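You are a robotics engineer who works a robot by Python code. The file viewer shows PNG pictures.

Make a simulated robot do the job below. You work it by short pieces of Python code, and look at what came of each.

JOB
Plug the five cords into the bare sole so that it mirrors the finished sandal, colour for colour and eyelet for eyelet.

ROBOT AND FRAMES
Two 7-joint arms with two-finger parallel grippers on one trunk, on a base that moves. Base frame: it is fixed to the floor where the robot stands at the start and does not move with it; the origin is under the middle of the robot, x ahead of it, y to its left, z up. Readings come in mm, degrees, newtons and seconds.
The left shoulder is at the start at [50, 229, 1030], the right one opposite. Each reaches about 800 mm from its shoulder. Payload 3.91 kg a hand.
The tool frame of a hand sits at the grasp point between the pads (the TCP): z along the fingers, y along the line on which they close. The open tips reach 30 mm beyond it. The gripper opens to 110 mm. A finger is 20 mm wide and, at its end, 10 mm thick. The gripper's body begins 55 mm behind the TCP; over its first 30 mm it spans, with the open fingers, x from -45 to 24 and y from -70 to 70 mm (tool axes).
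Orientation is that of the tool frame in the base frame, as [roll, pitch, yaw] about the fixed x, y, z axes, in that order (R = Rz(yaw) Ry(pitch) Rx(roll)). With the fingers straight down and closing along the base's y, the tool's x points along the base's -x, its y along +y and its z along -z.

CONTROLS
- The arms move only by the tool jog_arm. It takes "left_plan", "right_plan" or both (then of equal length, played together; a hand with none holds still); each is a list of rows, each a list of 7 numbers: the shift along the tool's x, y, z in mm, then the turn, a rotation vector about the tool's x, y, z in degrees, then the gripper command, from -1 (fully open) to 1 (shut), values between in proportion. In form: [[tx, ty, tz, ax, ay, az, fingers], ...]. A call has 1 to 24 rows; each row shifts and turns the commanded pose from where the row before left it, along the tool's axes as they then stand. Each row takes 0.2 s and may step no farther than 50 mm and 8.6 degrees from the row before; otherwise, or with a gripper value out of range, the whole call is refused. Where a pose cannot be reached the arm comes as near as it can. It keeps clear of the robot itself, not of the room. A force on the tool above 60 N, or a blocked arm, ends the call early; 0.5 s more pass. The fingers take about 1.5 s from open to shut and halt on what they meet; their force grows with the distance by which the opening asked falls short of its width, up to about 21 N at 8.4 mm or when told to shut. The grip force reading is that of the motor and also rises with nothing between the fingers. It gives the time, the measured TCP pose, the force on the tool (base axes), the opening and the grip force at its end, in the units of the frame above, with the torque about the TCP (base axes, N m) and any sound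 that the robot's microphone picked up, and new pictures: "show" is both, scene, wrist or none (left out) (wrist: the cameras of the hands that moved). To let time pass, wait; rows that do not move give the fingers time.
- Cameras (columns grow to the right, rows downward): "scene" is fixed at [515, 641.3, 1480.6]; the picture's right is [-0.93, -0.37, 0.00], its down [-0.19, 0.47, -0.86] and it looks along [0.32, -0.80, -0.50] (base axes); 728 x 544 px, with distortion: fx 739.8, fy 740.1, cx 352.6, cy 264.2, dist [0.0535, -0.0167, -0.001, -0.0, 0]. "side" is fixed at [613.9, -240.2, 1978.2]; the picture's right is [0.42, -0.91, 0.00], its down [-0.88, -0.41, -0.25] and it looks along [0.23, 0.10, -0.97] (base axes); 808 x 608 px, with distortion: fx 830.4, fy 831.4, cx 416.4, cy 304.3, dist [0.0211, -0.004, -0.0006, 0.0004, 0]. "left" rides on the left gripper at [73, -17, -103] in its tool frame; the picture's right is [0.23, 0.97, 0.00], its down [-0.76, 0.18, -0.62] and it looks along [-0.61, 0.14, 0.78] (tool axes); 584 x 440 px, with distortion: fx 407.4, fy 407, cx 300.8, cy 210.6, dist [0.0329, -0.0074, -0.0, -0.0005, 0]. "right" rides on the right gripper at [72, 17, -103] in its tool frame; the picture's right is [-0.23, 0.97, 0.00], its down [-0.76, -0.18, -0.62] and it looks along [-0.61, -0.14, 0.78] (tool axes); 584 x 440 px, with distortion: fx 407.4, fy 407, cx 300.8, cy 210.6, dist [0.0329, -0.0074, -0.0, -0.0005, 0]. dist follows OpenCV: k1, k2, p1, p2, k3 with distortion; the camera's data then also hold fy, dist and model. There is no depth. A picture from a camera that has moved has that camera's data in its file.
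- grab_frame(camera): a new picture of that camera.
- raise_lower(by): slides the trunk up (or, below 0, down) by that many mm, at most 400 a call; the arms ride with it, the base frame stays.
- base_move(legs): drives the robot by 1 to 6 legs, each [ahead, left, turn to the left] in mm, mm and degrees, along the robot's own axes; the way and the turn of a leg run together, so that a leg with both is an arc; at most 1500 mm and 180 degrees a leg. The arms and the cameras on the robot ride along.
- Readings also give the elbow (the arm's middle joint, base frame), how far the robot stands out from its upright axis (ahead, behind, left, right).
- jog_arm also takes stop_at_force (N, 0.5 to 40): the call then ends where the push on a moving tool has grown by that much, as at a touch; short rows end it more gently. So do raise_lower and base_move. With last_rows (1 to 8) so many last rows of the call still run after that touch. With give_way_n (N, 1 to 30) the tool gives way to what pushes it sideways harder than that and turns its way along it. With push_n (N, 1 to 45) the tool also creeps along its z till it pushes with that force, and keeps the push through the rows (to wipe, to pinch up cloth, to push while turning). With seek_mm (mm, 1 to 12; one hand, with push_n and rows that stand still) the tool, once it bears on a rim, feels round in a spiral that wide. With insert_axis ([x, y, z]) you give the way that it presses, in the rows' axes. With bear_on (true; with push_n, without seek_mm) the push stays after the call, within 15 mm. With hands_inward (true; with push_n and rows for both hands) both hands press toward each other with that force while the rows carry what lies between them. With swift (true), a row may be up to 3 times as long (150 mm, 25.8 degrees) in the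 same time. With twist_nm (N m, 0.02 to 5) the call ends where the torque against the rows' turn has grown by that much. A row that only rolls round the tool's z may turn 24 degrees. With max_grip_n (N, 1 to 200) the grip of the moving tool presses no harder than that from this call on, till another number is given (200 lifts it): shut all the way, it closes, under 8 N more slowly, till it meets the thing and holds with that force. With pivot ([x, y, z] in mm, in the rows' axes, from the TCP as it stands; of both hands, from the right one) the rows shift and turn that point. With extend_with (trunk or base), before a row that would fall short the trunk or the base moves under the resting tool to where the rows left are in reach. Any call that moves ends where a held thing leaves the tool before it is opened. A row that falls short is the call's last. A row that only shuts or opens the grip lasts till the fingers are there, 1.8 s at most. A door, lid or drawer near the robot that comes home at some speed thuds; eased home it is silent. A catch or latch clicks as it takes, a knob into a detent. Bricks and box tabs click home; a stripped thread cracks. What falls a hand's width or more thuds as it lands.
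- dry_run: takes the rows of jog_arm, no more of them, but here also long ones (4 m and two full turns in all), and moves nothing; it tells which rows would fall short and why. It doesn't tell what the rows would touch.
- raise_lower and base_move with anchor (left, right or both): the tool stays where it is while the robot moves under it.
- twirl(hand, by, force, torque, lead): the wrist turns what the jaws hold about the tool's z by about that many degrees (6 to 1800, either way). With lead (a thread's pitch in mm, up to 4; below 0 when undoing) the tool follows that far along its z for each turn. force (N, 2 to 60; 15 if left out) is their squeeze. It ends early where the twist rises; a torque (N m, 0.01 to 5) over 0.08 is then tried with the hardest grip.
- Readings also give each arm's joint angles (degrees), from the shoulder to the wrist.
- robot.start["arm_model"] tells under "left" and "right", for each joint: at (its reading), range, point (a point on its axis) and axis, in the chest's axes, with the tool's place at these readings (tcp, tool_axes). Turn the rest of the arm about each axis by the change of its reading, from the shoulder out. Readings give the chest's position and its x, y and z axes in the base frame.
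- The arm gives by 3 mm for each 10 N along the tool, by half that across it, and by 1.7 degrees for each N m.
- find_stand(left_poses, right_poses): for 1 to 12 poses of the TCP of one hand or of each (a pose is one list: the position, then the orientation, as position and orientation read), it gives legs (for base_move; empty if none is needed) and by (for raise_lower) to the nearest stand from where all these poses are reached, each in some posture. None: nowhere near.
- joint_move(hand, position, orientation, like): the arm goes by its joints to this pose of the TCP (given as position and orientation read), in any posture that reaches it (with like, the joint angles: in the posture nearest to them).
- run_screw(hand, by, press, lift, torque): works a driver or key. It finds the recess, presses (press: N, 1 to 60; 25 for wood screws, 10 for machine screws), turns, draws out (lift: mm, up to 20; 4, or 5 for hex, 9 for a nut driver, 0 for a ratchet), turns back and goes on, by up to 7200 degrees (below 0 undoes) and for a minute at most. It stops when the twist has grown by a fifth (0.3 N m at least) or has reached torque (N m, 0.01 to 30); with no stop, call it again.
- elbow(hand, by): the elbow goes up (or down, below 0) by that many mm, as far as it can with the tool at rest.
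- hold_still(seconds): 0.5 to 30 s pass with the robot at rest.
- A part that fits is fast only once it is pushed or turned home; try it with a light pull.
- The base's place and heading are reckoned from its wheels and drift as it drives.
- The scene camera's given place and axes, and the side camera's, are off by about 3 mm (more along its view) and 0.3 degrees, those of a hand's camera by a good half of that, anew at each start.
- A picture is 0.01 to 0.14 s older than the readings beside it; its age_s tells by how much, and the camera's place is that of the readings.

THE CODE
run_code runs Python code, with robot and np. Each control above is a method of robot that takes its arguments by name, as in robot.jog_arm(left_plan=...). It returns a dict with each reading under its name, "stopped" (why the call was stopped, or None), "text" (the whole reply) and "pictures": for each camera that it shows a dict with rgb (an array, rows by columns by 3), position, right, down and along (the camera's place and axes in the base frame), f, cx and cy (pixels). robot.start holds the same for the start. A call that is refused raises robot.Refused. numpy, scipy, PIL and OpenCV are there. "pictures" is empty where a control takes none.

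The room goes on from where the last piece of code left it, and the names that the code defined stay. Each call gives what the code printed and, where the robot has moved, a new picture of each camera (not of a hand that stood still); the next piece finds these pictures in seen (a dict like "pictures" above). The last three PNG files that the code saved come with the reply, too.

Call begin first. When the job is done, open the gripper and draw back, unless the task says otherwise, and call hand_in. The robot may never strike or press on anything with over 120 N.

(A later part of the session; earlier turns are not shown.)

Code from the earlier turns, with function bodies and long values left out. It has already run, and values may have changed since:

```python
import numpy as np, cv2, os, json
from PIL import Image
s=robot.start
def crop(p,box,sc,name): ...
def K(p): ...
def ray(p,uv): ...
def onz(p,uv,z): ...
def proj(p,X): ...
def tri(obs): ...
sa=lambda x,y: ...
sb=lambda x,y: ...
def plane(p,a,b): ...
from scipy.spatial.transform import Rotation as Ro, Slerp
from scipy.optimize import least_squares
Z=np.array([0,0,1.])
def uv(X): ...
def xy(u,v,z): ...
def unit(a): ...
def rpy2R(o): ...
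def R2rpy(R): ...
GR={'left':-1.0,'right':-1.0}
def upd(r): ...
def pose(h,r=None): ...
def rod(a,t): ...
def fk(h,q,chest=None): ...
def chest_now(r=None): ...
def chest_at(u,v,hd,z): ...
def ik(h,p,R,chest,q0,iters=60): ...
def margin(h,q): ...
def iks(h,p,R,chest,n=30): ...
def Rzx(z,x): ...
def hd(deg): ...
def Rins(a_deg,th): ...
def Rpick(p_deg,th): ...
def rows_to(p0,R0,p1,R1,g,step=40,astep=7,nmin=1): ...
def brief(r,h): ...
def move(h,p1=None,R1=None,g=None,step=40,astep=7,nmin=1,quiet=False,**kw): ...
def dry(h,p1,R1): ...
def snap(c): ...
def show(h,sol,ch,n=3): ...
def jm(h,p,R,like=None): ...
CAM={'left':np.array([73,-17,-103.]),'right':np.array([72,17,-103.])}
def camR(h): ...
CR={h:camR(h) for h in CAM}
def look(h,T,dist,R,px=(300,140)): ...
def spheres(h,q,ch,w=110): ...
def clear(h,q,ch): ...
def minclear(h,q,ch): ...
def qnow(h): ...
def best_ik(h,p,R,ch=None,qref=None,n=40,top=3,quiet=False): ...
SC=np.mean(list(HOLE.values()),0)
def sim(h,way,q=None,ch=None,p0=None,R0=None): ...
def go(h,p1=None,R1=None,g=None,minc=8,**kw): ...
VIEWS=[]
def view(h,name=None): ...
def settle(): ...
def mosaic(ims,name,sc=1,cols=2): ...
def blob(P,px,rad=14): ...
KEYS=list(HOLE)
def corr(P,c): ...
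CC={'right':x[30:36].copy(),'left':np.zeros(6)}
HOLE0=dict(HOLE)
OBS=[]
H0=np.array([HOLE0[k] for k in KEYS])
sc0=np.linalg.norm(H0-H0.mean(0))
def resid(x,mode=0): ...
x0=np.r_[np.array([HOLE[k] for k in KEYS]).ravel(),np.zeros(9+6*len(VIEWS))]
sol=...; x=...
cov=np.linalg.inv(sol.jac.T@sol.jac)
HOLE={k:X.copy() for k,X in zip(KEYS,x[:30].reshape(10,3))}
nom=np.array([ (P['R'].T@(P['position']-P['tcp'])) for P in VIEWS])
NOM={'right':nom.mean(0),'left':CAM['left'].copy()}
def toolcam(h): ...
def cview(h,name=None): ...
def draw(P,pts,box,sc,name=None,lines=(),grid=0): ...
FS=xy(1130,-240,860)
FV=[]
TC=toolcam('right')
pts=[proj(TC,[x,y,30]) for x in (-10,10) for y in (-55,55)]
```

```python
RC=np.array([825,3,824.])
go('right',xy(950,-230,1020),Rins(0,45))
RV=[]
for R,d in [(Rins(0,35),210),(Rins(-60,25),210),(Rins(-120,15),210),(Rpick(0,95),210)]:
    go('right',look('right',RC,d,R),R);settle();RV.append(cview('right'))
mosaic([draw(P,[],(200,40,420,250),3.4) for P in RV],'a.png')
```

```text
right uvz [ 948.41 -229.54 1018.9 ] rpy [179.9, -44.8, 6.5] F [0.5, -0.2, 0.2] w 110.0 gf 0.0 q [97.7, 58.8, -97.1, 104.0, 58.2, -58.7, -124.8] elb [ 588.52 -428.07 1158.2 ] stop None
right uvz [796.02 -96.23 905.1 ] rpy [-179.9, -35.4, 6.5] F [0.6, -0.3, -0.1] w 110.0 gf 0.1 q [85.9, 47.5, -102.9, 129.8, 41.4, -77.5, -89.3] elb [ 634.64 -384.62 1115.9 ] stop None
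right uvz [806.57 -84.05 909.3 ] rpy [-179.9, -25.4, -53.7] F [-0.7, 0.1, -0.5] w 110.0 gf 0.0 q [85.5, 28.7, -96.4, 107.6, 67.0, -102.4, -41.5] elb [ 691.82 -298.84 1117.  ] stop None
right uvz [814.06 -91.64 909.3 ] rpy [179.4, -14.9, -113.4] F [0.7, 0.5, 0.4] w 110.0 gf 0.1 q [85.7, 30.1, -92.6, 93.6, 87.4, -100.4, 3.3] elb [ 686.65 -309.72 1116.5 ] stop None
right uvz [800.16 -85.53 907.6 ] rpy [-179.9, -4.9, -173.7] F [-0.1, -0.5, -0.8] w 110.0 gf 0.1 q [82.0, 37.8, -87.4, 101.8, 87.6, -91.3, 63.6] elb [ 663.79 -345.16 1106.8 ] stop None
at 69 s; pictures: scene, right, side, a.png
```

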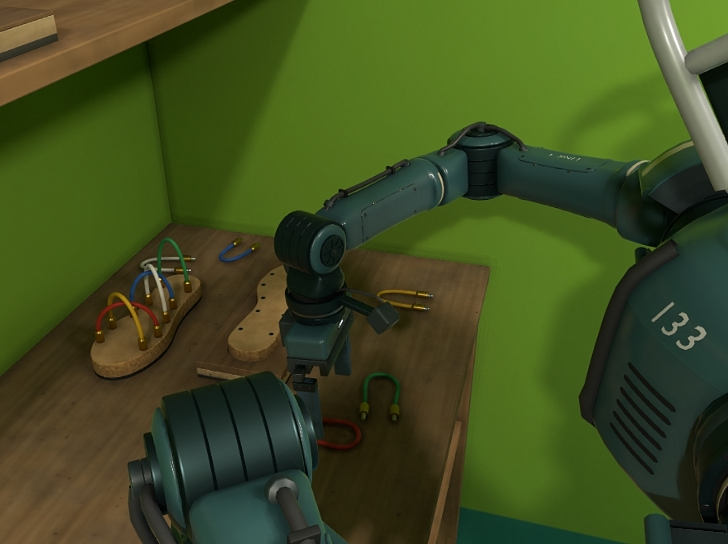

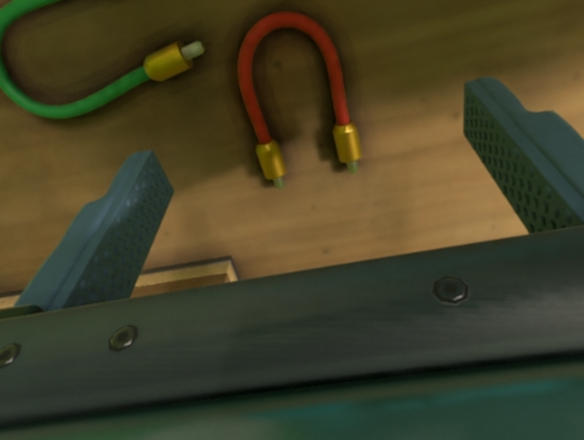

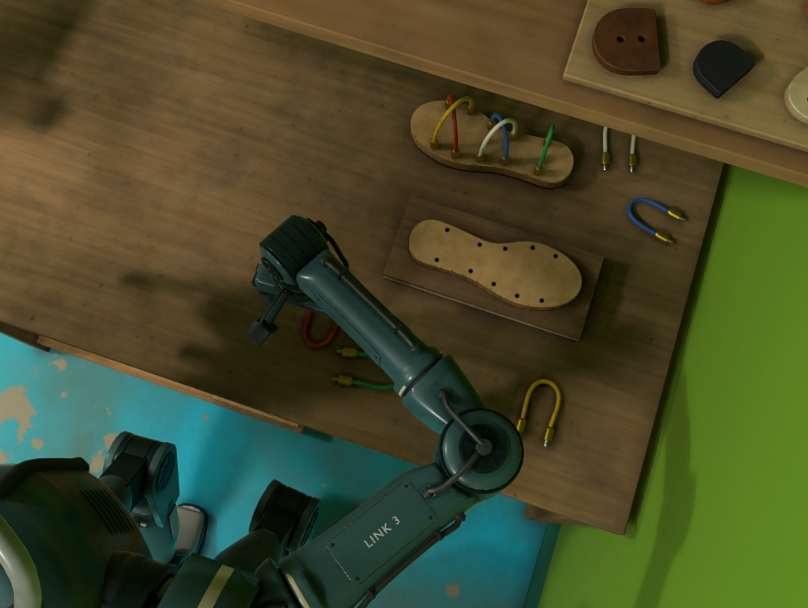

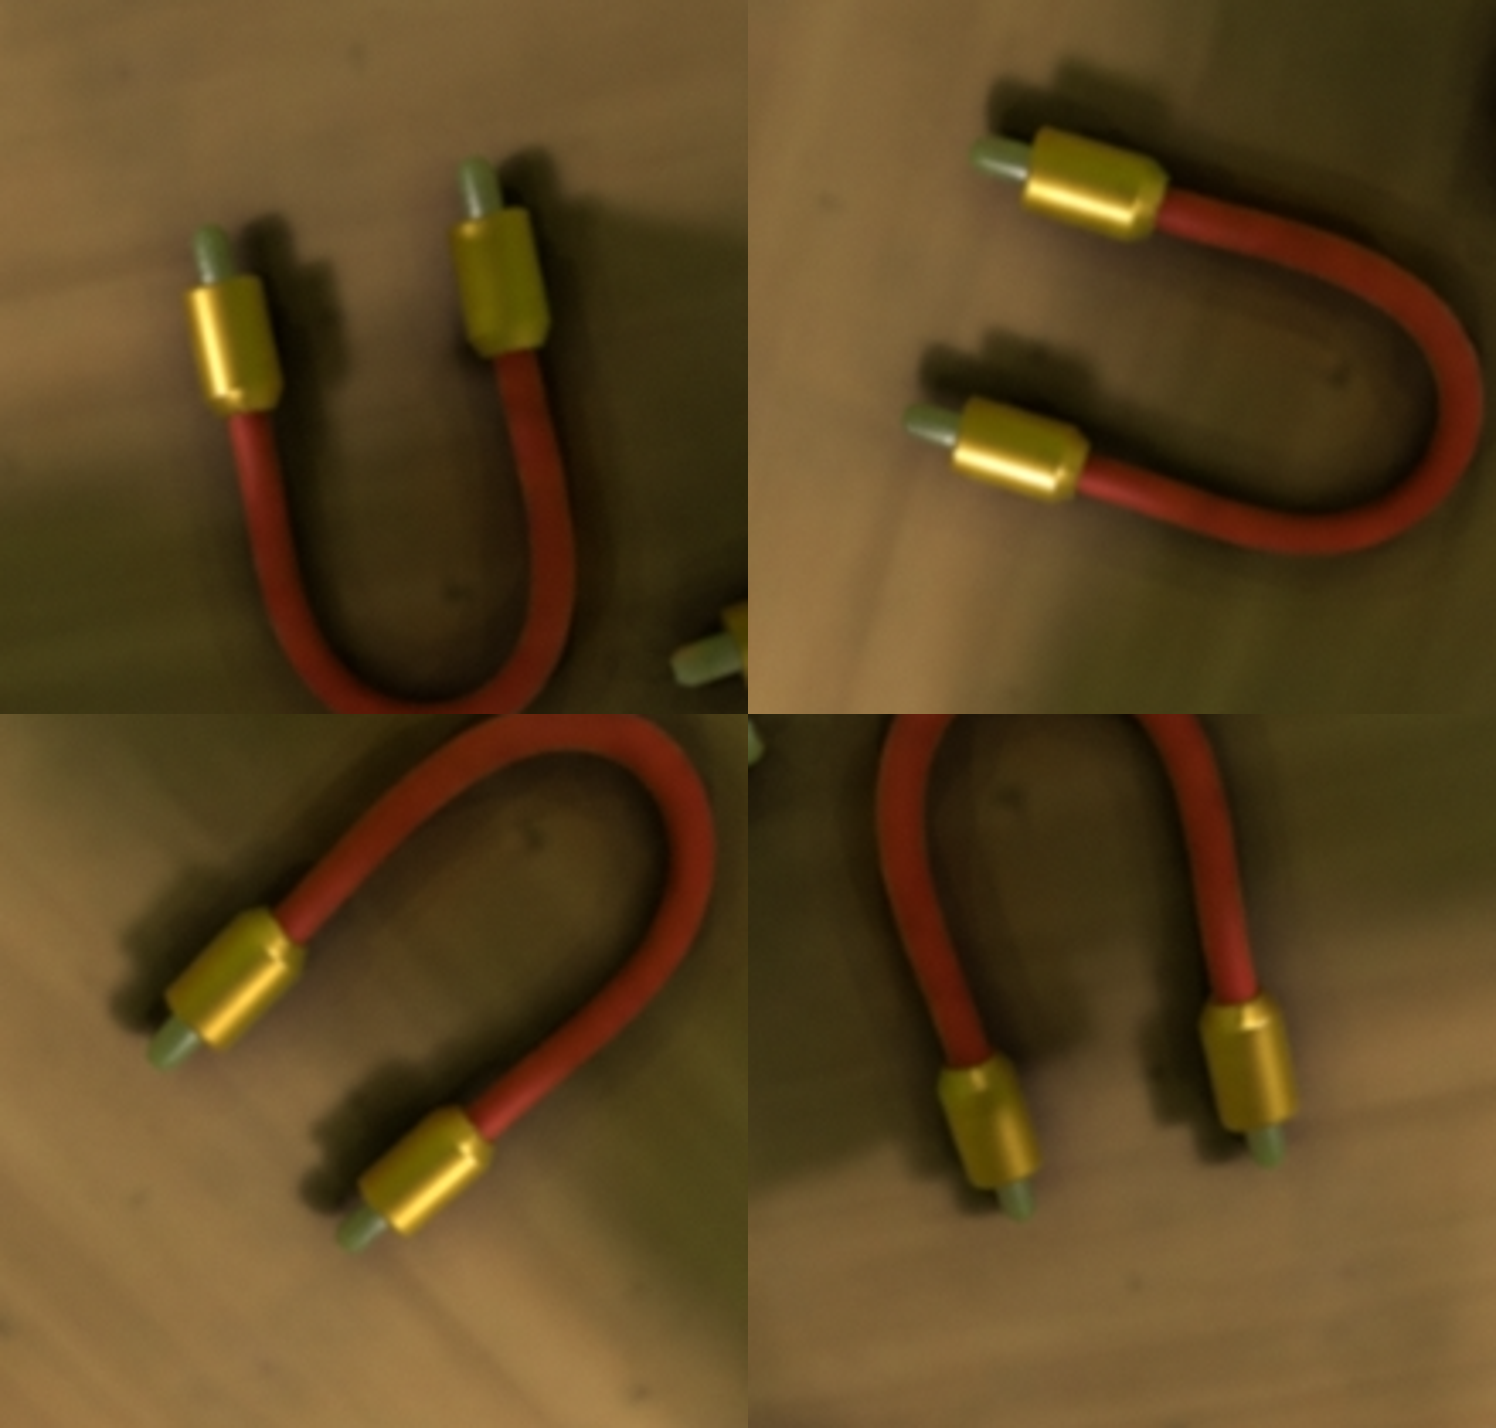

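```python
def unc(x,y,box,sc,ox=0,oy=0): return (box[0]+(x-ox)/sc-0.5,box[1]+(y-oy)/sc-0.5)
bx=(200,40,420,250);o=[(0,0),(748,0),(0,714),(748,714)]
pk={'Atip':[(209,224),(905,418),(342,1245),(1272,1165)],'Afront':[(226,283),(962,428),(386,1212),(1264,1120)],'Arear':[(250,410),(1080,475),(482,1126),(1234,1003)],
'Btip':[(474,157),(969,152),(153,1065),(1022,1219)],'Bfront':[(487,214),(1035,165),(193,1024),(1009,1176)],'Brear':[(515,350),(1162,205),(288,930),(968,1066)]}
T={}
for k,L in pk.items():
    T[k],e=tri([(P,unc(*q,bx,3.4,*oo)) for P,q,oo in zip(RV,L,o)]);print(k,T[k],uv(T[k]),e)
for a in 'AB': print(np.linalg.norm(T[a+'tip']-T[a+'front']),np.linalg.norm(T[a+'rear']-T[a+'front']))
PL={'r':5.6,'L':16.5,'L2':19.5,'r2':4.0,'pr':2.75,'pl':9.0}
def circ(F,d,a,r_,n=28):
    e1=unit(np.cross(d,[0.3,0.5,0.81]));e2=np.cross(d,e1);t=np.linspace(0,2*np.pi,n,endpoint=False)
    return F+a*d+r_*(np.outer(np.cos(t),e1)+np.outer(np.sin(t),e2))
def hull(P,X):
    q=proj(P,X).astype(np.float32);return cv2.convexHull(q)[:,0,:]
def pluglines(P,F,d):
    d=unit(d);L=[]
    for X in (np.vstack([circ(F,d,0,PL['r']),circ(F,d,-PL['L'],PL['r']),circ(F,d,-PL['L2'],PL['r2'])]),np.vstack([circ(F,d,0,PL['pr']),circ(F,d,PL['pl']-2,PL['pr']),circ(F,d,PL['pl'],1.5)])):
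        hq=hull(P,X);L+=[(hq[i],hq[(i+1)%len(hq)]) for i in range(len(hq))]
    return L
def around(P,X,half=40):
    c=proj(P,X);return (int(c[0]-half),int(c[1]-half),int(c[0]+half),int(c[1]+half))
mosaic([draw(P,[],around(P,T['Afront'],45),7,lines=pluglines(P,T['Afront'],T['Atip']-T['Arear'])) for P in RV],'a.png')
```

```text
Atip [846.26  26.18 824.76] [843.78 -69.79 824.76] 0.8838571926324195
Afront [837.27  24.46 826.31] [834.66 -70.48 826.31] 1.430814809146436
Arear [817.81  21.78 827.62] [815.02 -70.94 827.62] 1.3819515516391798
Btip [852.21 -13.75 824.86] [ 845.18 -110.14  824.86] 0.7149503778277784
Bfront [843.14 -15.23 826.32] [ 836.   -110.58  826.32] 1.1116689778699875
Brear [823.53 -18.03 827.82] [ 816.2  -111.14  827.82] 0.8411112253934188
9.28391403163245 19.68549668792063
9.307428341058754 19.861231690628305
at 69 s; pictures: a.png
```

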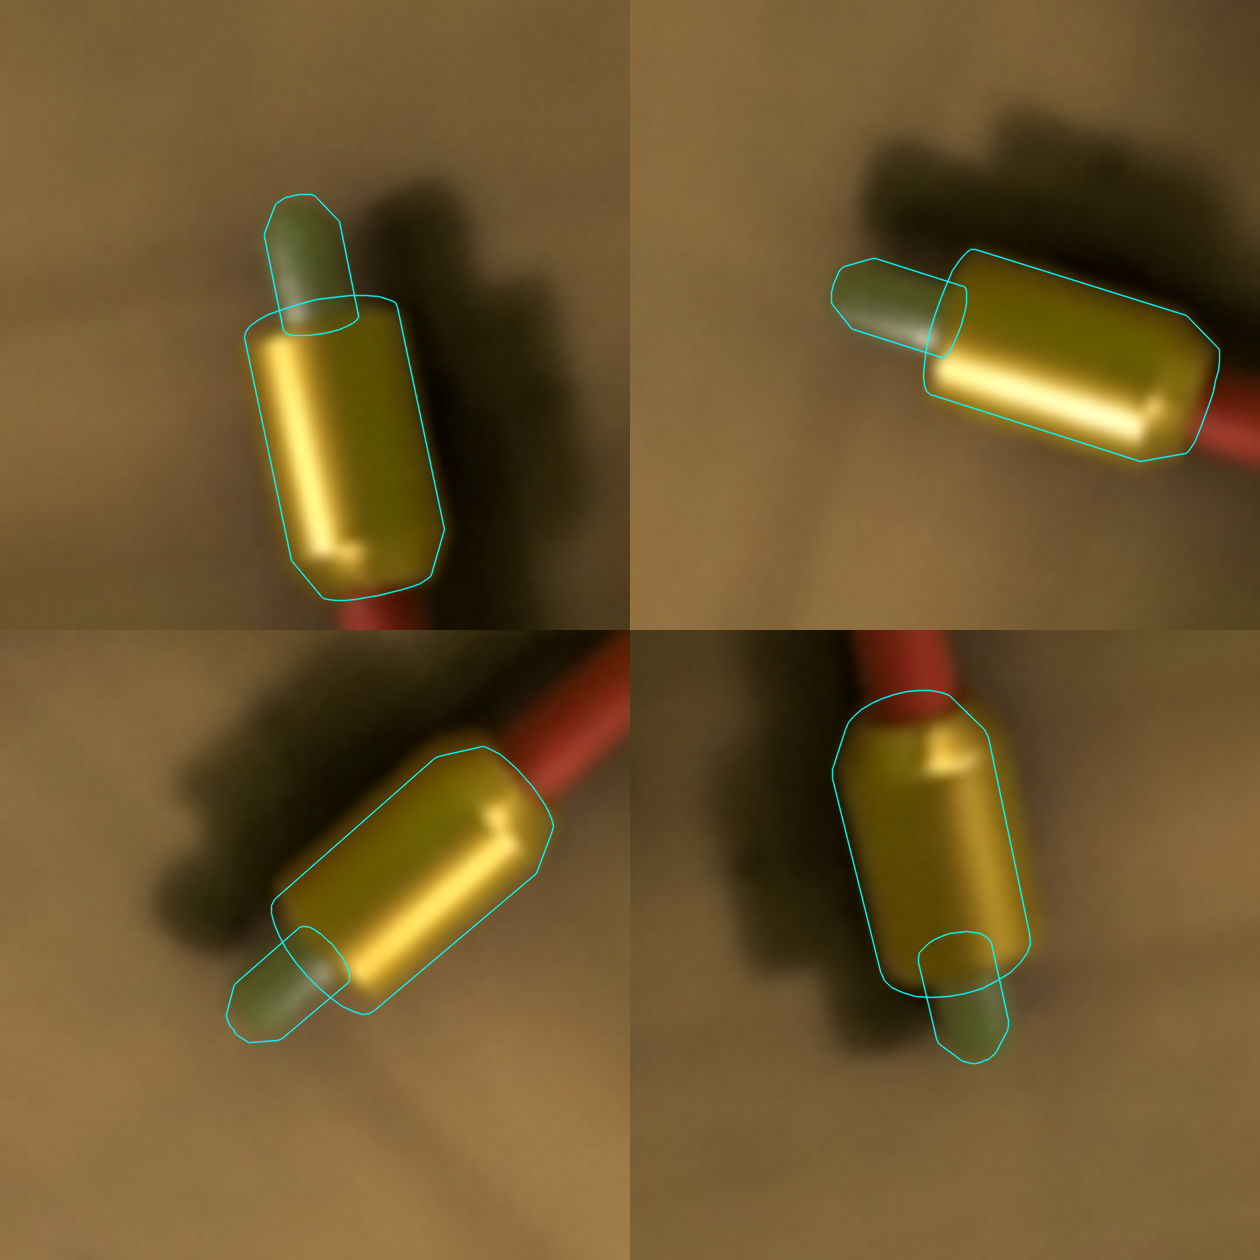

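```python
PL.update(r=6.0,L=16.0,L2=19.0,r2=4.0,pr=2.75,pl=9.5)
def gw(w): return float(np.clip(1-2*w/110,-1,1))
def ptool(th): t=np.radians(th);return np.array([-np.sin(t),0,np.cos(t)]),np.array([np.cos(t),0,np.sin(t)])
def Fpick(th,out=2.0,gap=0.7):
    p,n=ptool(th);return (p@np.array([-10,0,30])+out)*p+(n@np.array([10,0,30])-(6-gap))*n
def grip(h,g,n=3,**kw):
    GR[h]=g;r=upd(robot.jog_arm(**{h+'_plan':[[0,0,0,0,0,0,g]]*n},**kw));brief(r,h);return r
TH=80;Ft=Fpick(TH);print(Ft)
FB=np.array([843.0,-15.3,825.5]);Rp=Rpick(2,TH);pp=FB-Rp@Ft
go('right',pp+[0,0,40],Rp,g=gw(28));grip('right',gw(28),3)
go('right',pp+[0,0,16],Rp,step=10);settle()
P=cview('right')
draw(P,[],(200,60,420,260),5,'a.png',lines=pluglines(P,FB,hd(2)))
print(P['R'].T@(FB-P['tcp']))
```

```text
[-12.29   0.    28.55]
right uvz [ 817.93 -110.7   890.9 ] rpy [179.6, 9.6, -171.9] F [0.0, -0.6, 1.0] w 38.5 gf 0.0 q [79.8, 44.9, -89.0, 109.6, 72.7, -82.0, 63.6] elb [ 640.59 -374.83 1100.6 ] stop None
right uvz [ 818.16 -110.43  890.8 ] rpy [179.8, 9.6, -171.5] F [-0.9, 0.3, -0.3] w 27.9 gf 0.1 q [79.8, 44.8, -89.0, 109.5, 72.7, -82.0, 63.5] elb [ 637.94 -374.22 1098.9 ] stop None
right uvz [ 819.75 -111.51  867.8 ] rpy [-179.8, 10.2, -171.6] F [-0.6, 0.2, 0.5] w 27.9 gf 0.0 q [77.4, 44.3, -90.2, 108.6, 69.4, -79.9, 63.8] elb [ 638.37 -373.06 1088.4 ] stop None
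[-8.7   1.05 44.47]
at 72 s; pictures: scene, right, side, a.png
```

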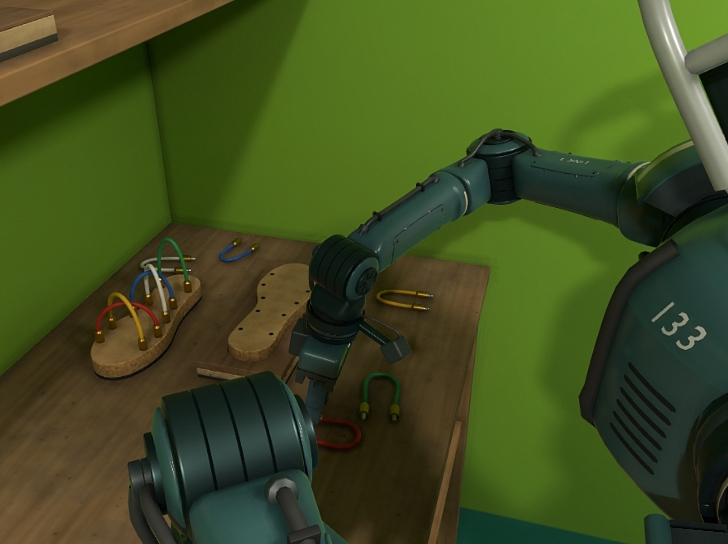

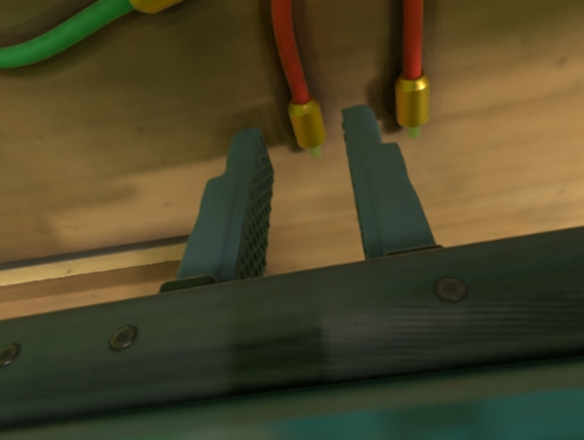

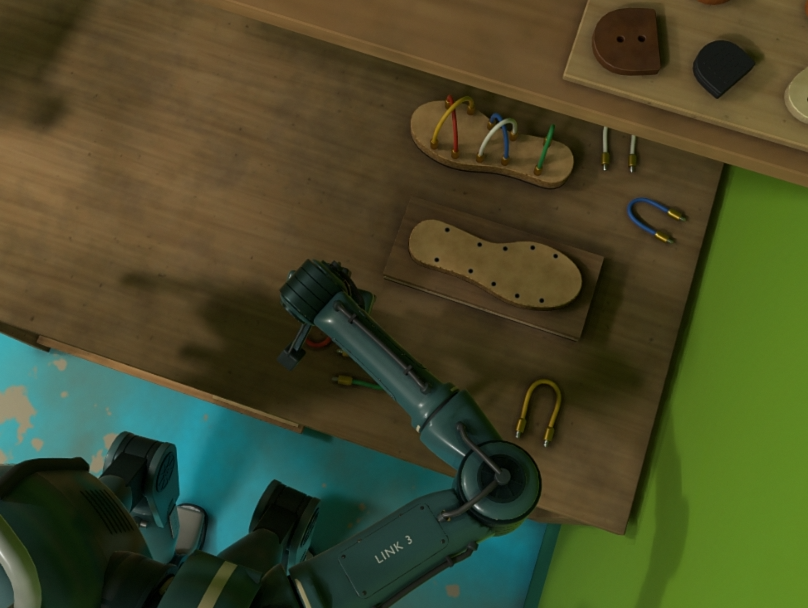

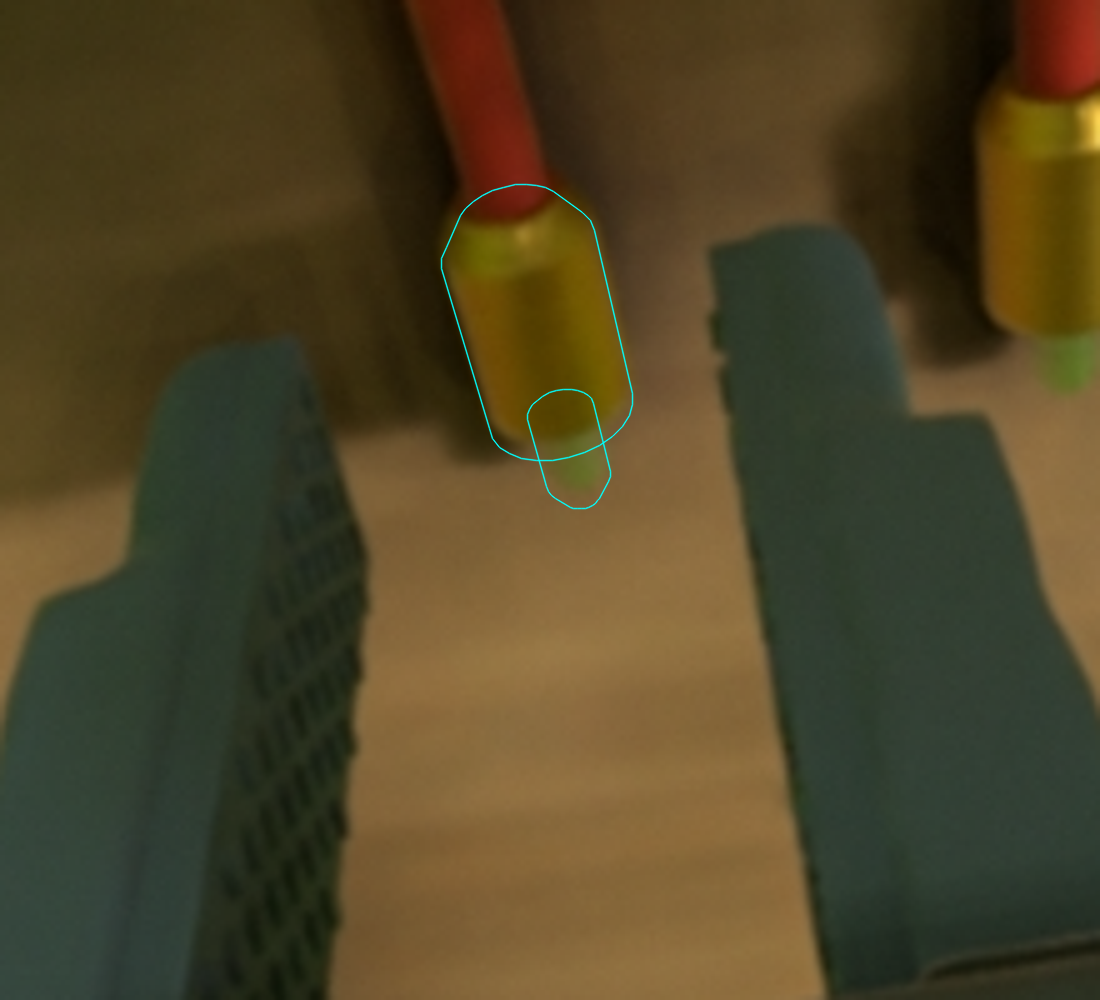

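```python
def step(h,d,n=1,g=None,rot=None,**kw):
    p,R=pose(h)
    if g is not None: GR[h]=g
    d=np.array(d,float)
    rows=rows_to(p,R,p+d,R if rot is None else rot@R,GR[h],step=50,nmin=n)
    r=upd(robot.jog_arm(**{h+'_plan':rows},**kw));brief(r,h);return r
r=step('right',[0,0,-12],4,stop_at_force=3)
r=step('right',[0,0,-10],10,stop_at_force=2.5);print(r['text'])
p,R=pose('right');print('corner A z',(p+R@[10,0,30])[2])
P=cview('right');draw(P,[],(200,60,420,260),5,'a.png',lines=pluglines(P,FB,hd(2)));
```

```text
right uvz [ 820.03 -111.65  856.3 ] rpy [-179.8, 10.3, -171.6] F [-0.2, 1.2, 1.0] w 27.9 gf 0.2 q [77.4, 44.2, -92.1, 108.0, 68.7, -78.0, 64.0] elb [ 639.29 -369.44 1087.3 ] stop None
right uvz [ 818.62 -110.78  850.6 ] rpy [-179.8, 10.2, -171.6] F [-1.1, -0.4, 0.6] w 27.8 gf 0.0 q [76.8, 44.1, -92.3, 107.8, 68.1, -77.6, 64.1] elb [ 640.1  -370.24 1083.6 ] stop stopped in row 7 (right hand): the force on the tool changed by as much as was asked; the commanded pose now lies on the row's line, as far along as the tool got
clock: 75.2
left_position: [657.5, 437.7, 1050.0]
left_orientation: [-180.0, -0.1, 156.5]
left_force: [-0.4, -0.1, -0.9]
left_torque: [0.01, 0.03, -0.04]
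left_width: 110.2
left_finger_force: 0.1
left_joint angles: [115.3, 74.4, -96.8, 125.7, 105.9, -100.4, 22.6]
left_elbow: [442.0, 636.1, 1182.7]
right_position: [825.9, -17.4, 850.6]
right_orientation: [-179.8, 10.2, -171.6]
right_force: [-1.1, -0.4, 0.6]
right_torque: [-0.03, 0.05, 0.0]
right_width: 27.8
right_finger_force: 0.0
right_joint angles: [76.8, 44.1, -92.3, 107.8, 68.1, -77.6, 64.1]
right_elbow: [677.9, -295.4, 1083.6]
right joints allow a turn about the tool's z of: [110.0, -240.0]
trunk travel left (down, up): [-359.0, 144.0]
robot x, y, heading: [357.4, 103.6, 6.1]
stands out: [492.0, 295.0, 586.0, 491.0]
chest position: [353.8, 102.2, 1139.4]
chest axes: [[0.9944, 0.106, 0.0], [-0.106, 0.9944, 0.0], [0.0, 0.0, 1.0]]
stops so far: 1
stopped in row 7 (right hand): the force on the tool changed by as much as was asked; the commanded pose now lies on the row's line, as far along as the tool got
corner A z 819.3034642394202
at 75 s; pictures: scene, right, side, a.png
```

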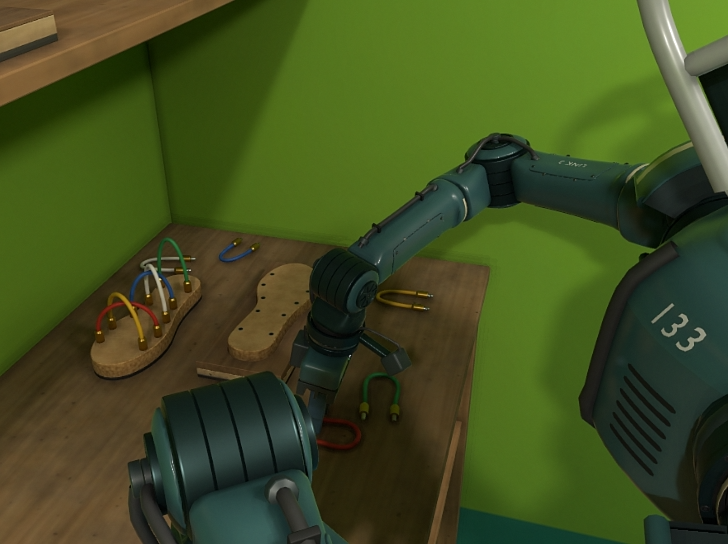

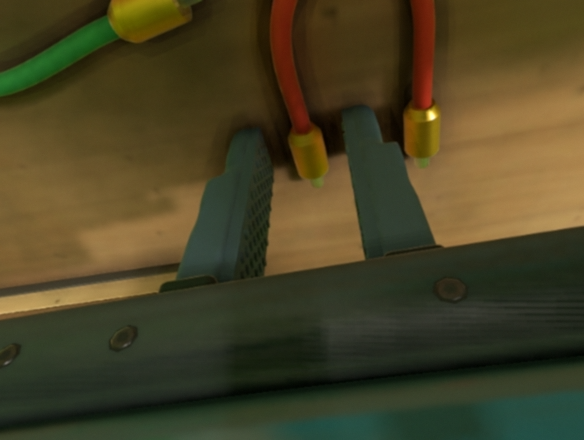

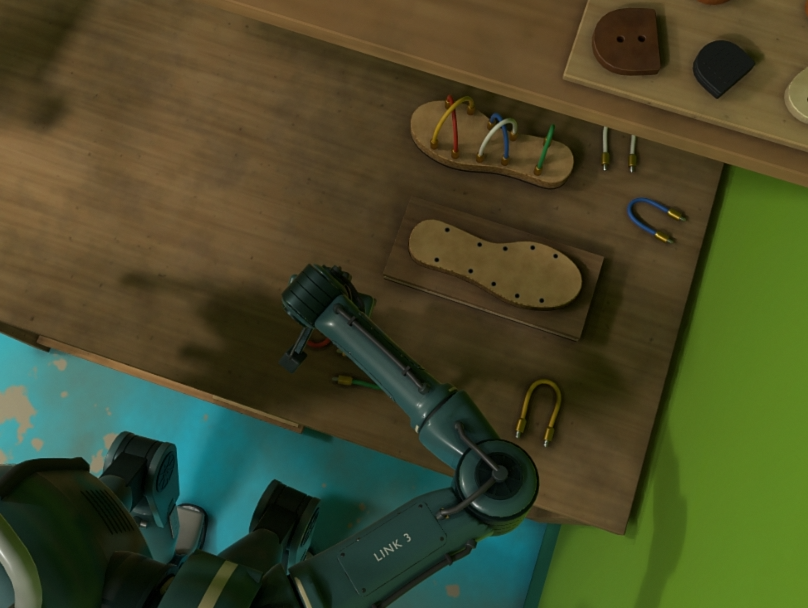

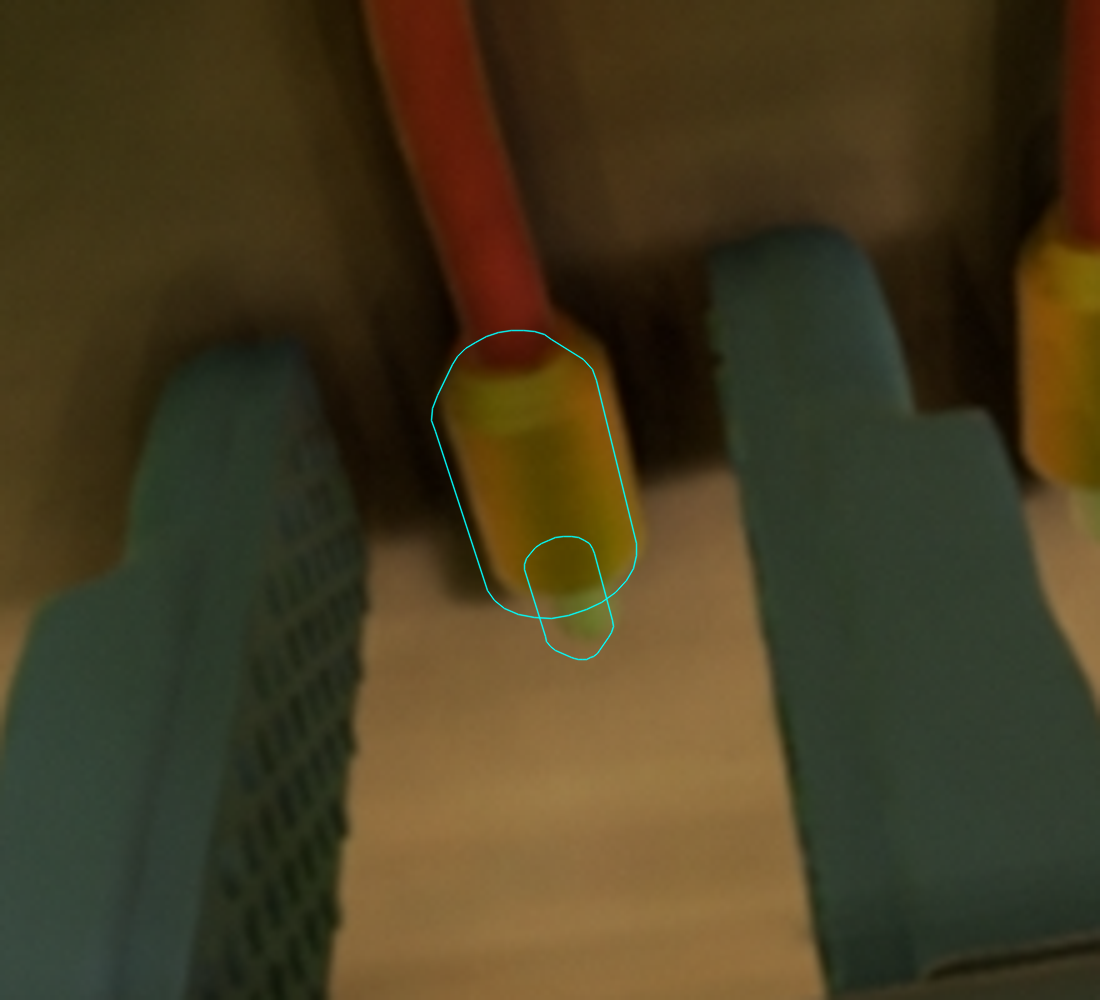

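```python
from scipy.ndimage import map_coordinates, gaussian_filter
from scipy.optimize import minimize
def brass(P):
    if 'br' not in P:
        a=P['rgb'].astype(float);b=np.minimum(a[...,0]*1.0,1.4*a[...,1])-2.0*a[...,2]
        hl=(a[...,0]>200)&(a[...,1]>160)&(a[...,0]-a[...,2]>70)
        b=np.where(hl,100,np.clip(b,10,100));P['br']=gaussian_filter(b,0.5)
    return P['br']
def sil(P,F,d,n=72):
    X=np.vstack([circ(F,d,0,PL['r'],48),circ(F,d,-PL['L'],PL['r'],48),circ(F,d,-PL['L2'],PL['r2'],48)])
    q=proj(P,X);a=proj(P,F+d)-proj(P,F-d);a0=np.arctan2(a[1],a[0])
    hq=cv2.convexHull(q.astype(np.float32))[:,0,:].astype(float);c=proj(P,F-9*d)
    e=np.roll(hq,-1,0)-hq;N=np.stack([e[:,1],-e[:,0]],1);N/=np.linalg.norm(N,axis=1)[:,None]+1e-9
    off=((hq-c)*N).sum(1);N*=np.sign(off)[:,None];off=np.abs(off)
    t=a0+np.linspace(0,2*np.pi,n,endpoint=False);D=np.stack([np.cos(t),np.sin(t)],1)
    dn=D@N.T;tt=np.where(dn>1e-6,off[None]/np.maximum(dn,1e-6),1e9);j=tt.argmin(1)
    return c+D*tt.min(1)[:,None],N[j]
def score(P,F,d,w=1.5):
    q,N=sil(P,F,d);B=brass(P)
    f=lambda z:map_coordinates(B,[z[:,1],z[:,0]],order=1,mode='nearest')
    return np.mean(f(q-w*N)-f(q+w*N))+np.mean(f(q-0.5*w*N)-f(q+0.5*w*N))
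def fitplug(Ps,par,x0,scale):
    x=np.array(x0,float);scale=np.array(scale,float)
    for w in (3,1.5):
        fun=lambda y:-sum(score(P,*par(x+y*scale),w) for P in Ps)
        r=minimize(fun,np.zeros(len(x)),method='Nelder-Mead',options=dict(initial_simplex=np.vstack([np.zeros(len(x)),np.eye(len(x))]),xatol=0.02,fatol=0.01,maxfev=500))
        x=x+r.x*scale
    return x,-r.fun/len(Ps)
def tview(h):
    P=dict(toolcam(h));P['rgb']=snap(h)['rgb'];return P
Pt=tview('right');p_,n_=ptool(80)
par=lambda x:(x[0]*p_+25.5*n_+np.array([0,x[1],0]),unit(p_+np.array([0,np.tan(np.radians(x[2])),0])))
x,sc_=fitplug([Pt],par,[17,0,0],[1,1,2]);print(x,sc_)
draw(Pt,[proj(Pt,[a,b,30]) for a in (-10,10) for b in (-14,14)],(240,90,380,210),8,'a.png',lines=pluglines(Pt,*par(x)));
```

```text
[14.27  0.41 -0.91] 51.311720929429214
at 75 s; pictures: a.png
```

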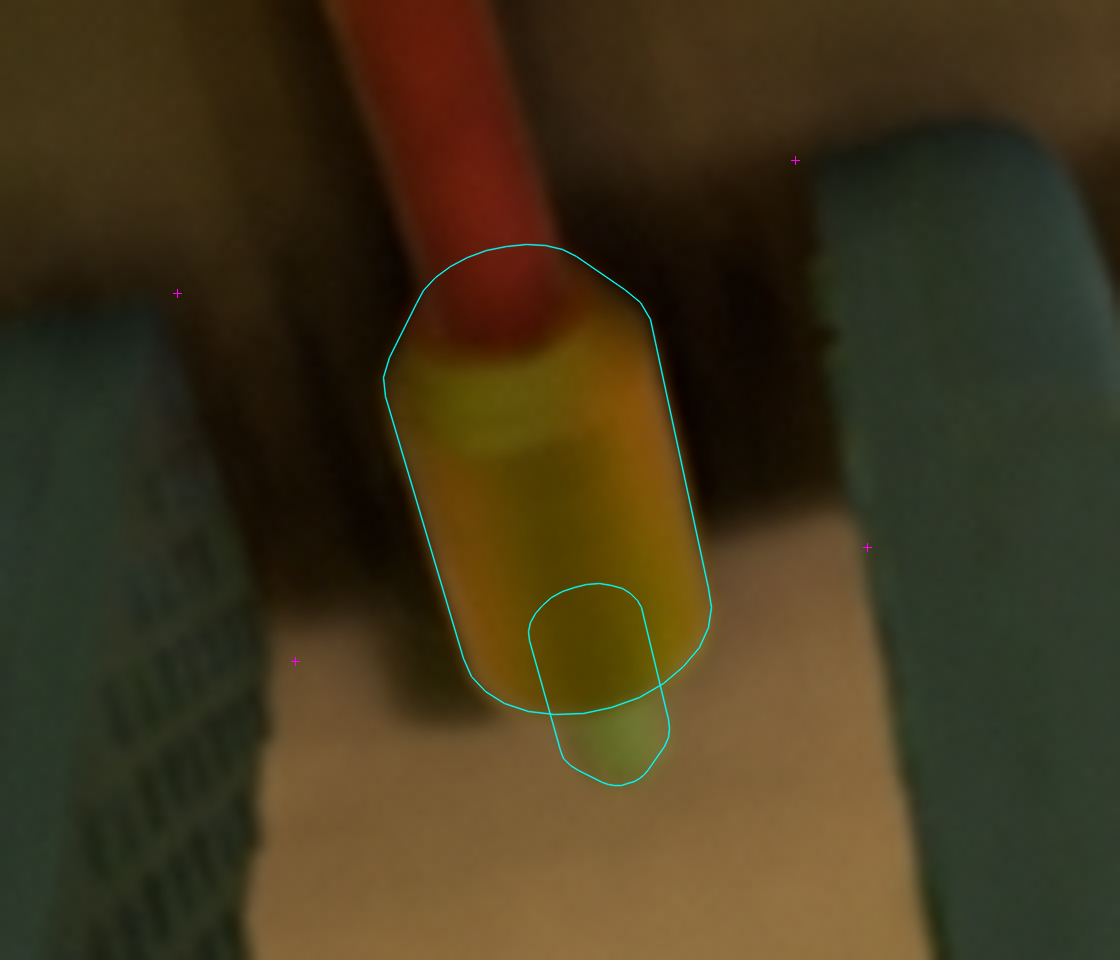

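```python
r=step('right',-3.0*hd(2)+[0,0,0.5],2);settle()
Pt=tview('right');par=lambda x:(x[0]*p_+25.9*n_+np.array([0,x[1],0]),unit(p_+np.array([0,np.tan(np.radians(x[2])),0])))
x,sc_=fitplug([Pt],par,[17,0,0],[1,1,2]);print(x,sc_)
r=grip('right',1.0,4);P1=tview('right')
r=step('right',[0,0,20],4);P2=tview('right')
r=step('right',[0,0,50],4);settle();P3=tview('right')
mosaic([draw(P,[],(200,0,460,240),2.6,lines=pluglines(P,*par([x[0],0,0]))) for P in (Pt,P1,P2,P3)],'a.png')
crop(snap('scene'),(240,280,420,460),6,'b.png')
```

```text
right uvz [ 818.14 -113.24  851.5 ] rpy [-179.8, 10.3, -171.6] F [0.4, 0.8, 0.2] w 27.9 gf 0.1 q [76.7, 44.4, -92.3, 108.4, 68.0, -77.6, 64.4] elb [ 639.94 -369.92 1083.9 ] stop None
[17.12  0.78 -0.94] 54.447772440455765
right uvz [ 818.14 -113.24  851.4 ] rpy [-179.8, 10.2, -171.6] F [0.8, 0.3, 0.7] w 11.1 gf 20.9 q [76.7, 44.4, -92.3, 108.4, 68.0, -77.6, 64.4] elb [ 639.94 -369.92 1083.9 ] stop None
right uvz [ 816.41 -110.73  871.2 ] rpy [-179.8, 10.3, -171.6] F [-0.1, 0.8, 0.2] w 11.1 gf 20.9 q [78.5, 44.8, -90.8, 109.6, 70.0, -79.9, 64.4] elb [ 638.13 -372.53 1087.9 ] stop None
right uvz [ 814.99 -110.87  921.8 ] rpy [-179.8, 10.3, -171.6] F [-0.8, -0.4, -1.0] w 11.1 gf 20.9 q [82.9, 45.5, -87.0, 111.6, 75.4, -85.5, 64.0] elb [ 637.8  -378.94 1114.4 ] stop None
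at 82 s; pictures: scene, right, side, a.png, b.png
```

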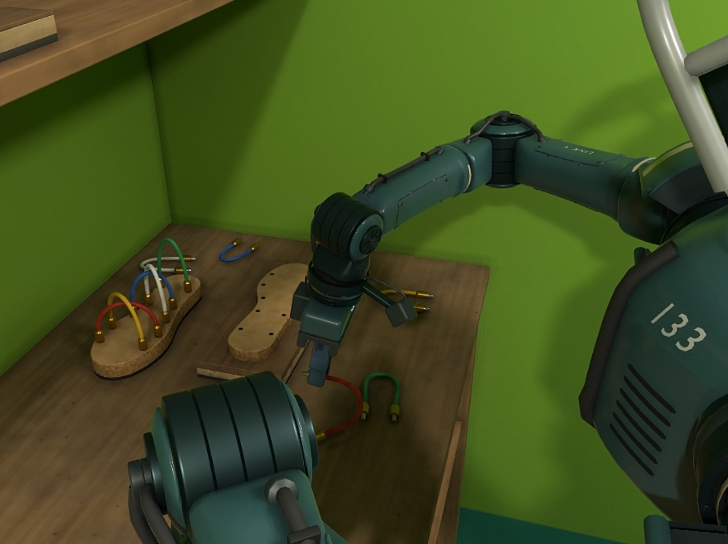

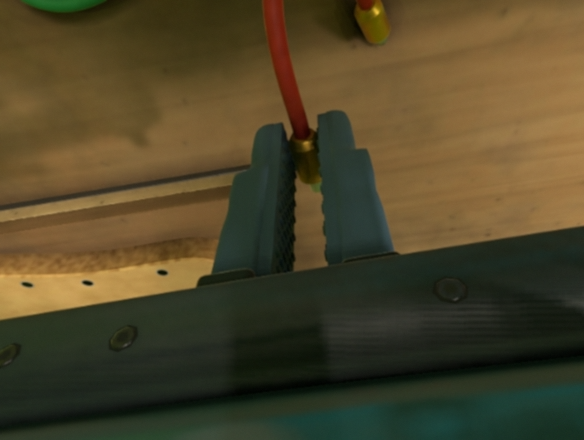

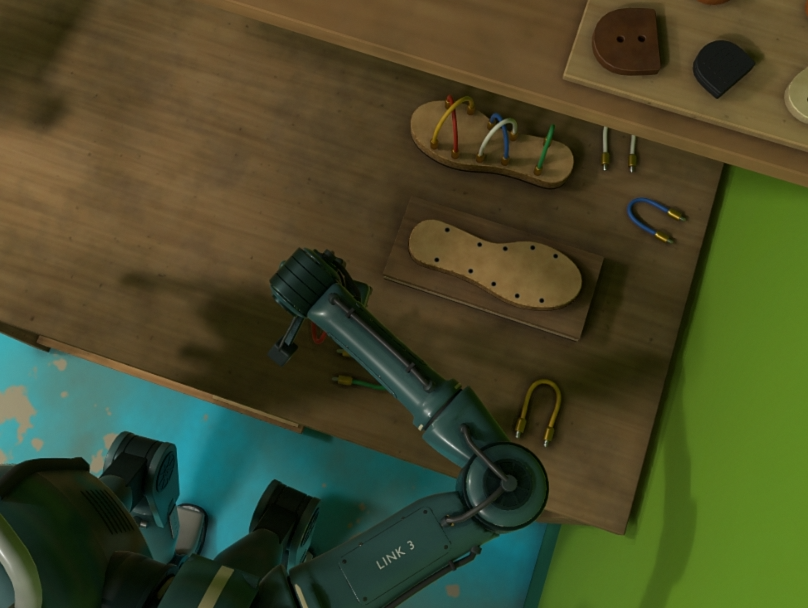

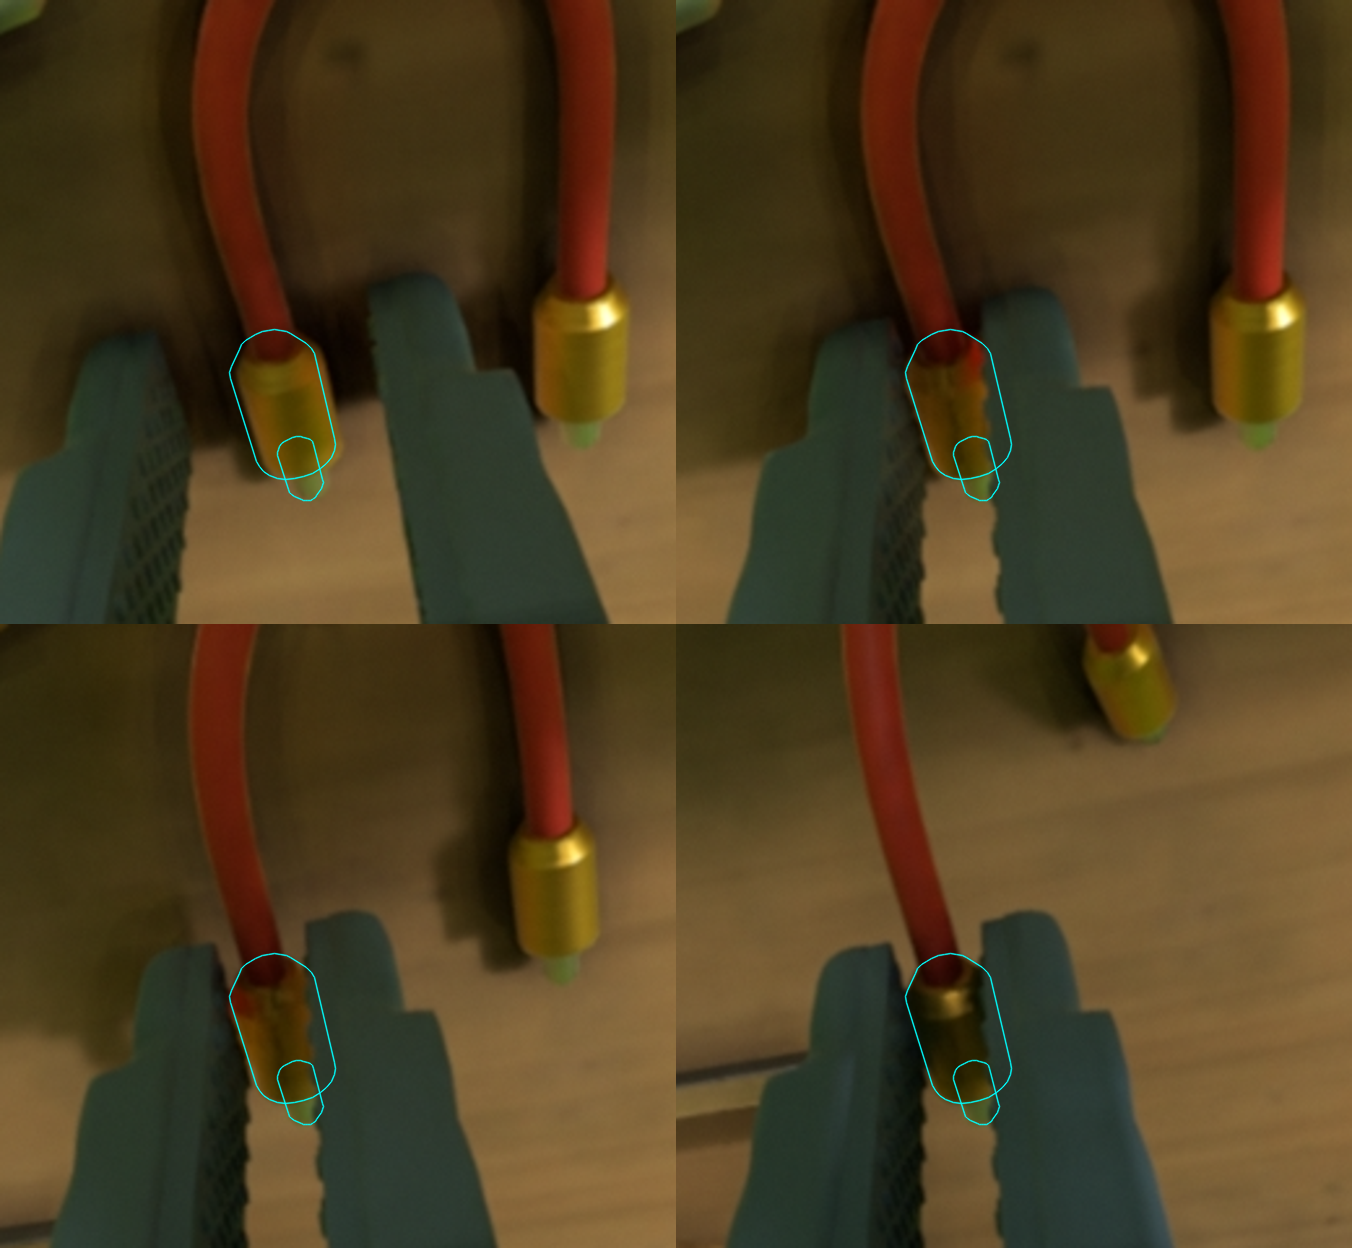

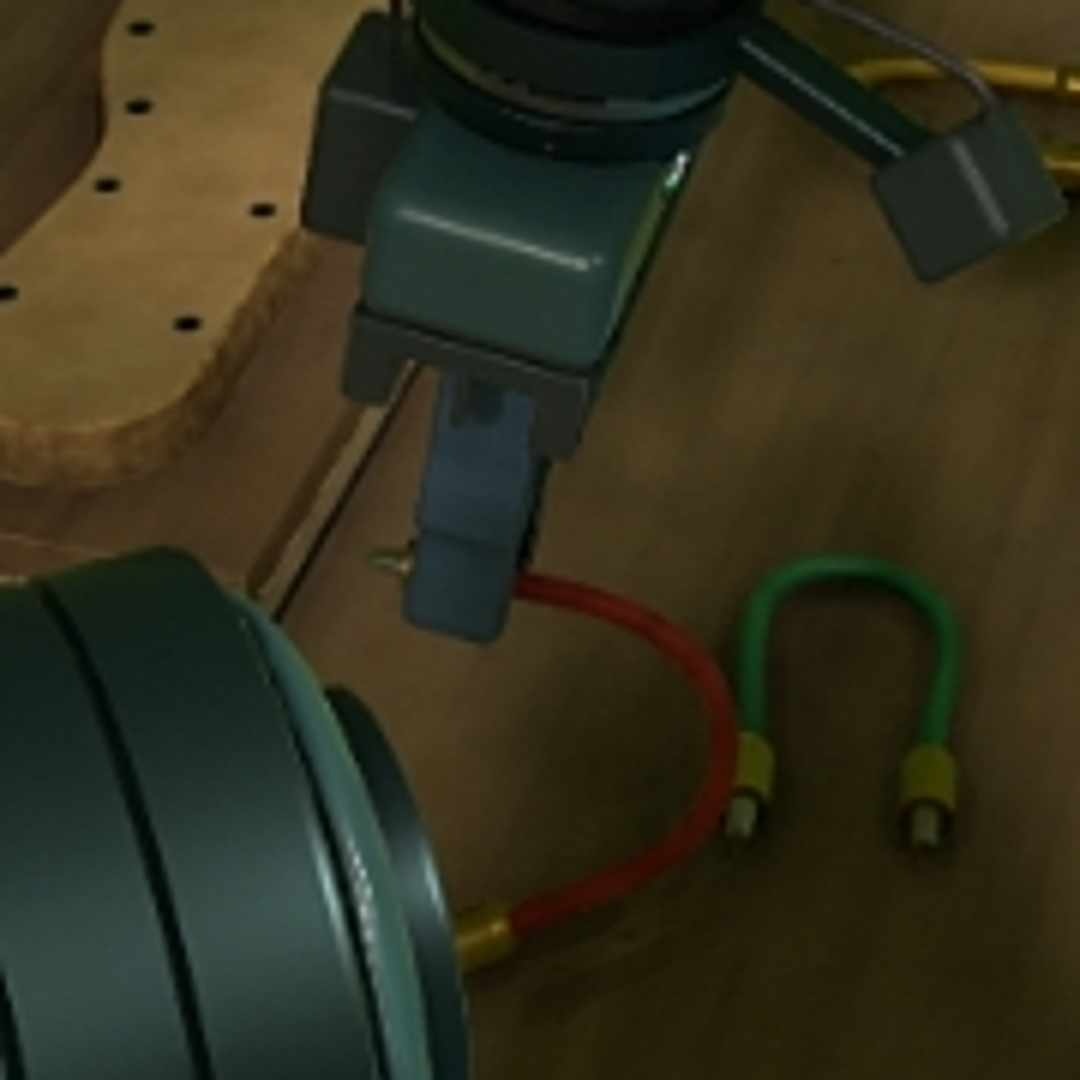

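```python
r=step('right',[0,0,70],5);settle();A=snap('scene')
p,R=pose('right')
way=[(xy(810,-130,1000),Rins(-135,5)),(xy(810,-150,1000),Rins(-70,30)),(xy(850,-200,990),Rins(-20,60)),(xy(860,-230,980),Rins(0,80))]
print(sim('right',way))
ims=[A]
for p1,R1 in way:
    go('right',p1,R1,step=25,astep=5);settle();ims.append(snap('scene'))
mosaic([draw(P,[],(170,180,470,460),2.3) for P in ims],'a.png',cols=2)
```

```text
right uvz [ 816.59 -110.05  991.8 ] rpy [-179.8, 10.2, -171.6] F [0.3, -0.6, -0.1] w 11.1 gf 20.9 q [90.4, 45.0, -82.9, 110.8, 83.8, -92.3, 63.0] elb [ 643.14 -376.22 1141.3 ] stop None
(array([  95.75,   71.74, -125.03,  129.47,  -20.71,  -59.19,  -68.37]), np.float64(0.025982897777615654), np.float64(3.7256098584327617), (47, 'wall', 'elbow'))
right uvz [ 811.8  -130.94  999.7 ] rpy [179.8, -5.1, -128.4] F [1.0, 0.7, -1.0] w 11.1 gf 21.1 q [92.8, 42.4, -84.8, 101.3, 94.9, -101.4, 13.9] elb [ 653.06 -366.08 1155.  ] stop None
right uvz [ 809.6  -150.21 1000.2 ] rpy [-179.9, -30.1, -63.9] F [0.6, 0.0, -0.5] w 11.1 gf 21.4 q [108.6, 35.3, -107.5, 110.4, 83.4, -102.6, -38.8] elb [ 663.12 -332.5  1218.  ] stop None
right uvz [ 849.11 -200.11  991.6 ] rpy [179.9, -60.0, -13.5] F [-0.3, -0.9, -0.2] w 11.1 gf 21.5 q [110.8, 53.0, -124.8, 131.2, 27.3, -83.1, -69.1] elb [ 600.23 -408.37 1197.6 ] stop None
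right uvz [ 861.15 -229.56  977.6 ] rpy [-179.8, -79.7, 6.2] F [-0.3, -0.1, -0.8] w 11.1 gf 20.7 q [94.3, 71.8, -123.5, 129.3, -20.3, -58.9, -68.9] elb [ 522.68 -458.31 1137.2 ] stop None
at 99 s; pictures: scene, right, side, a.png
```

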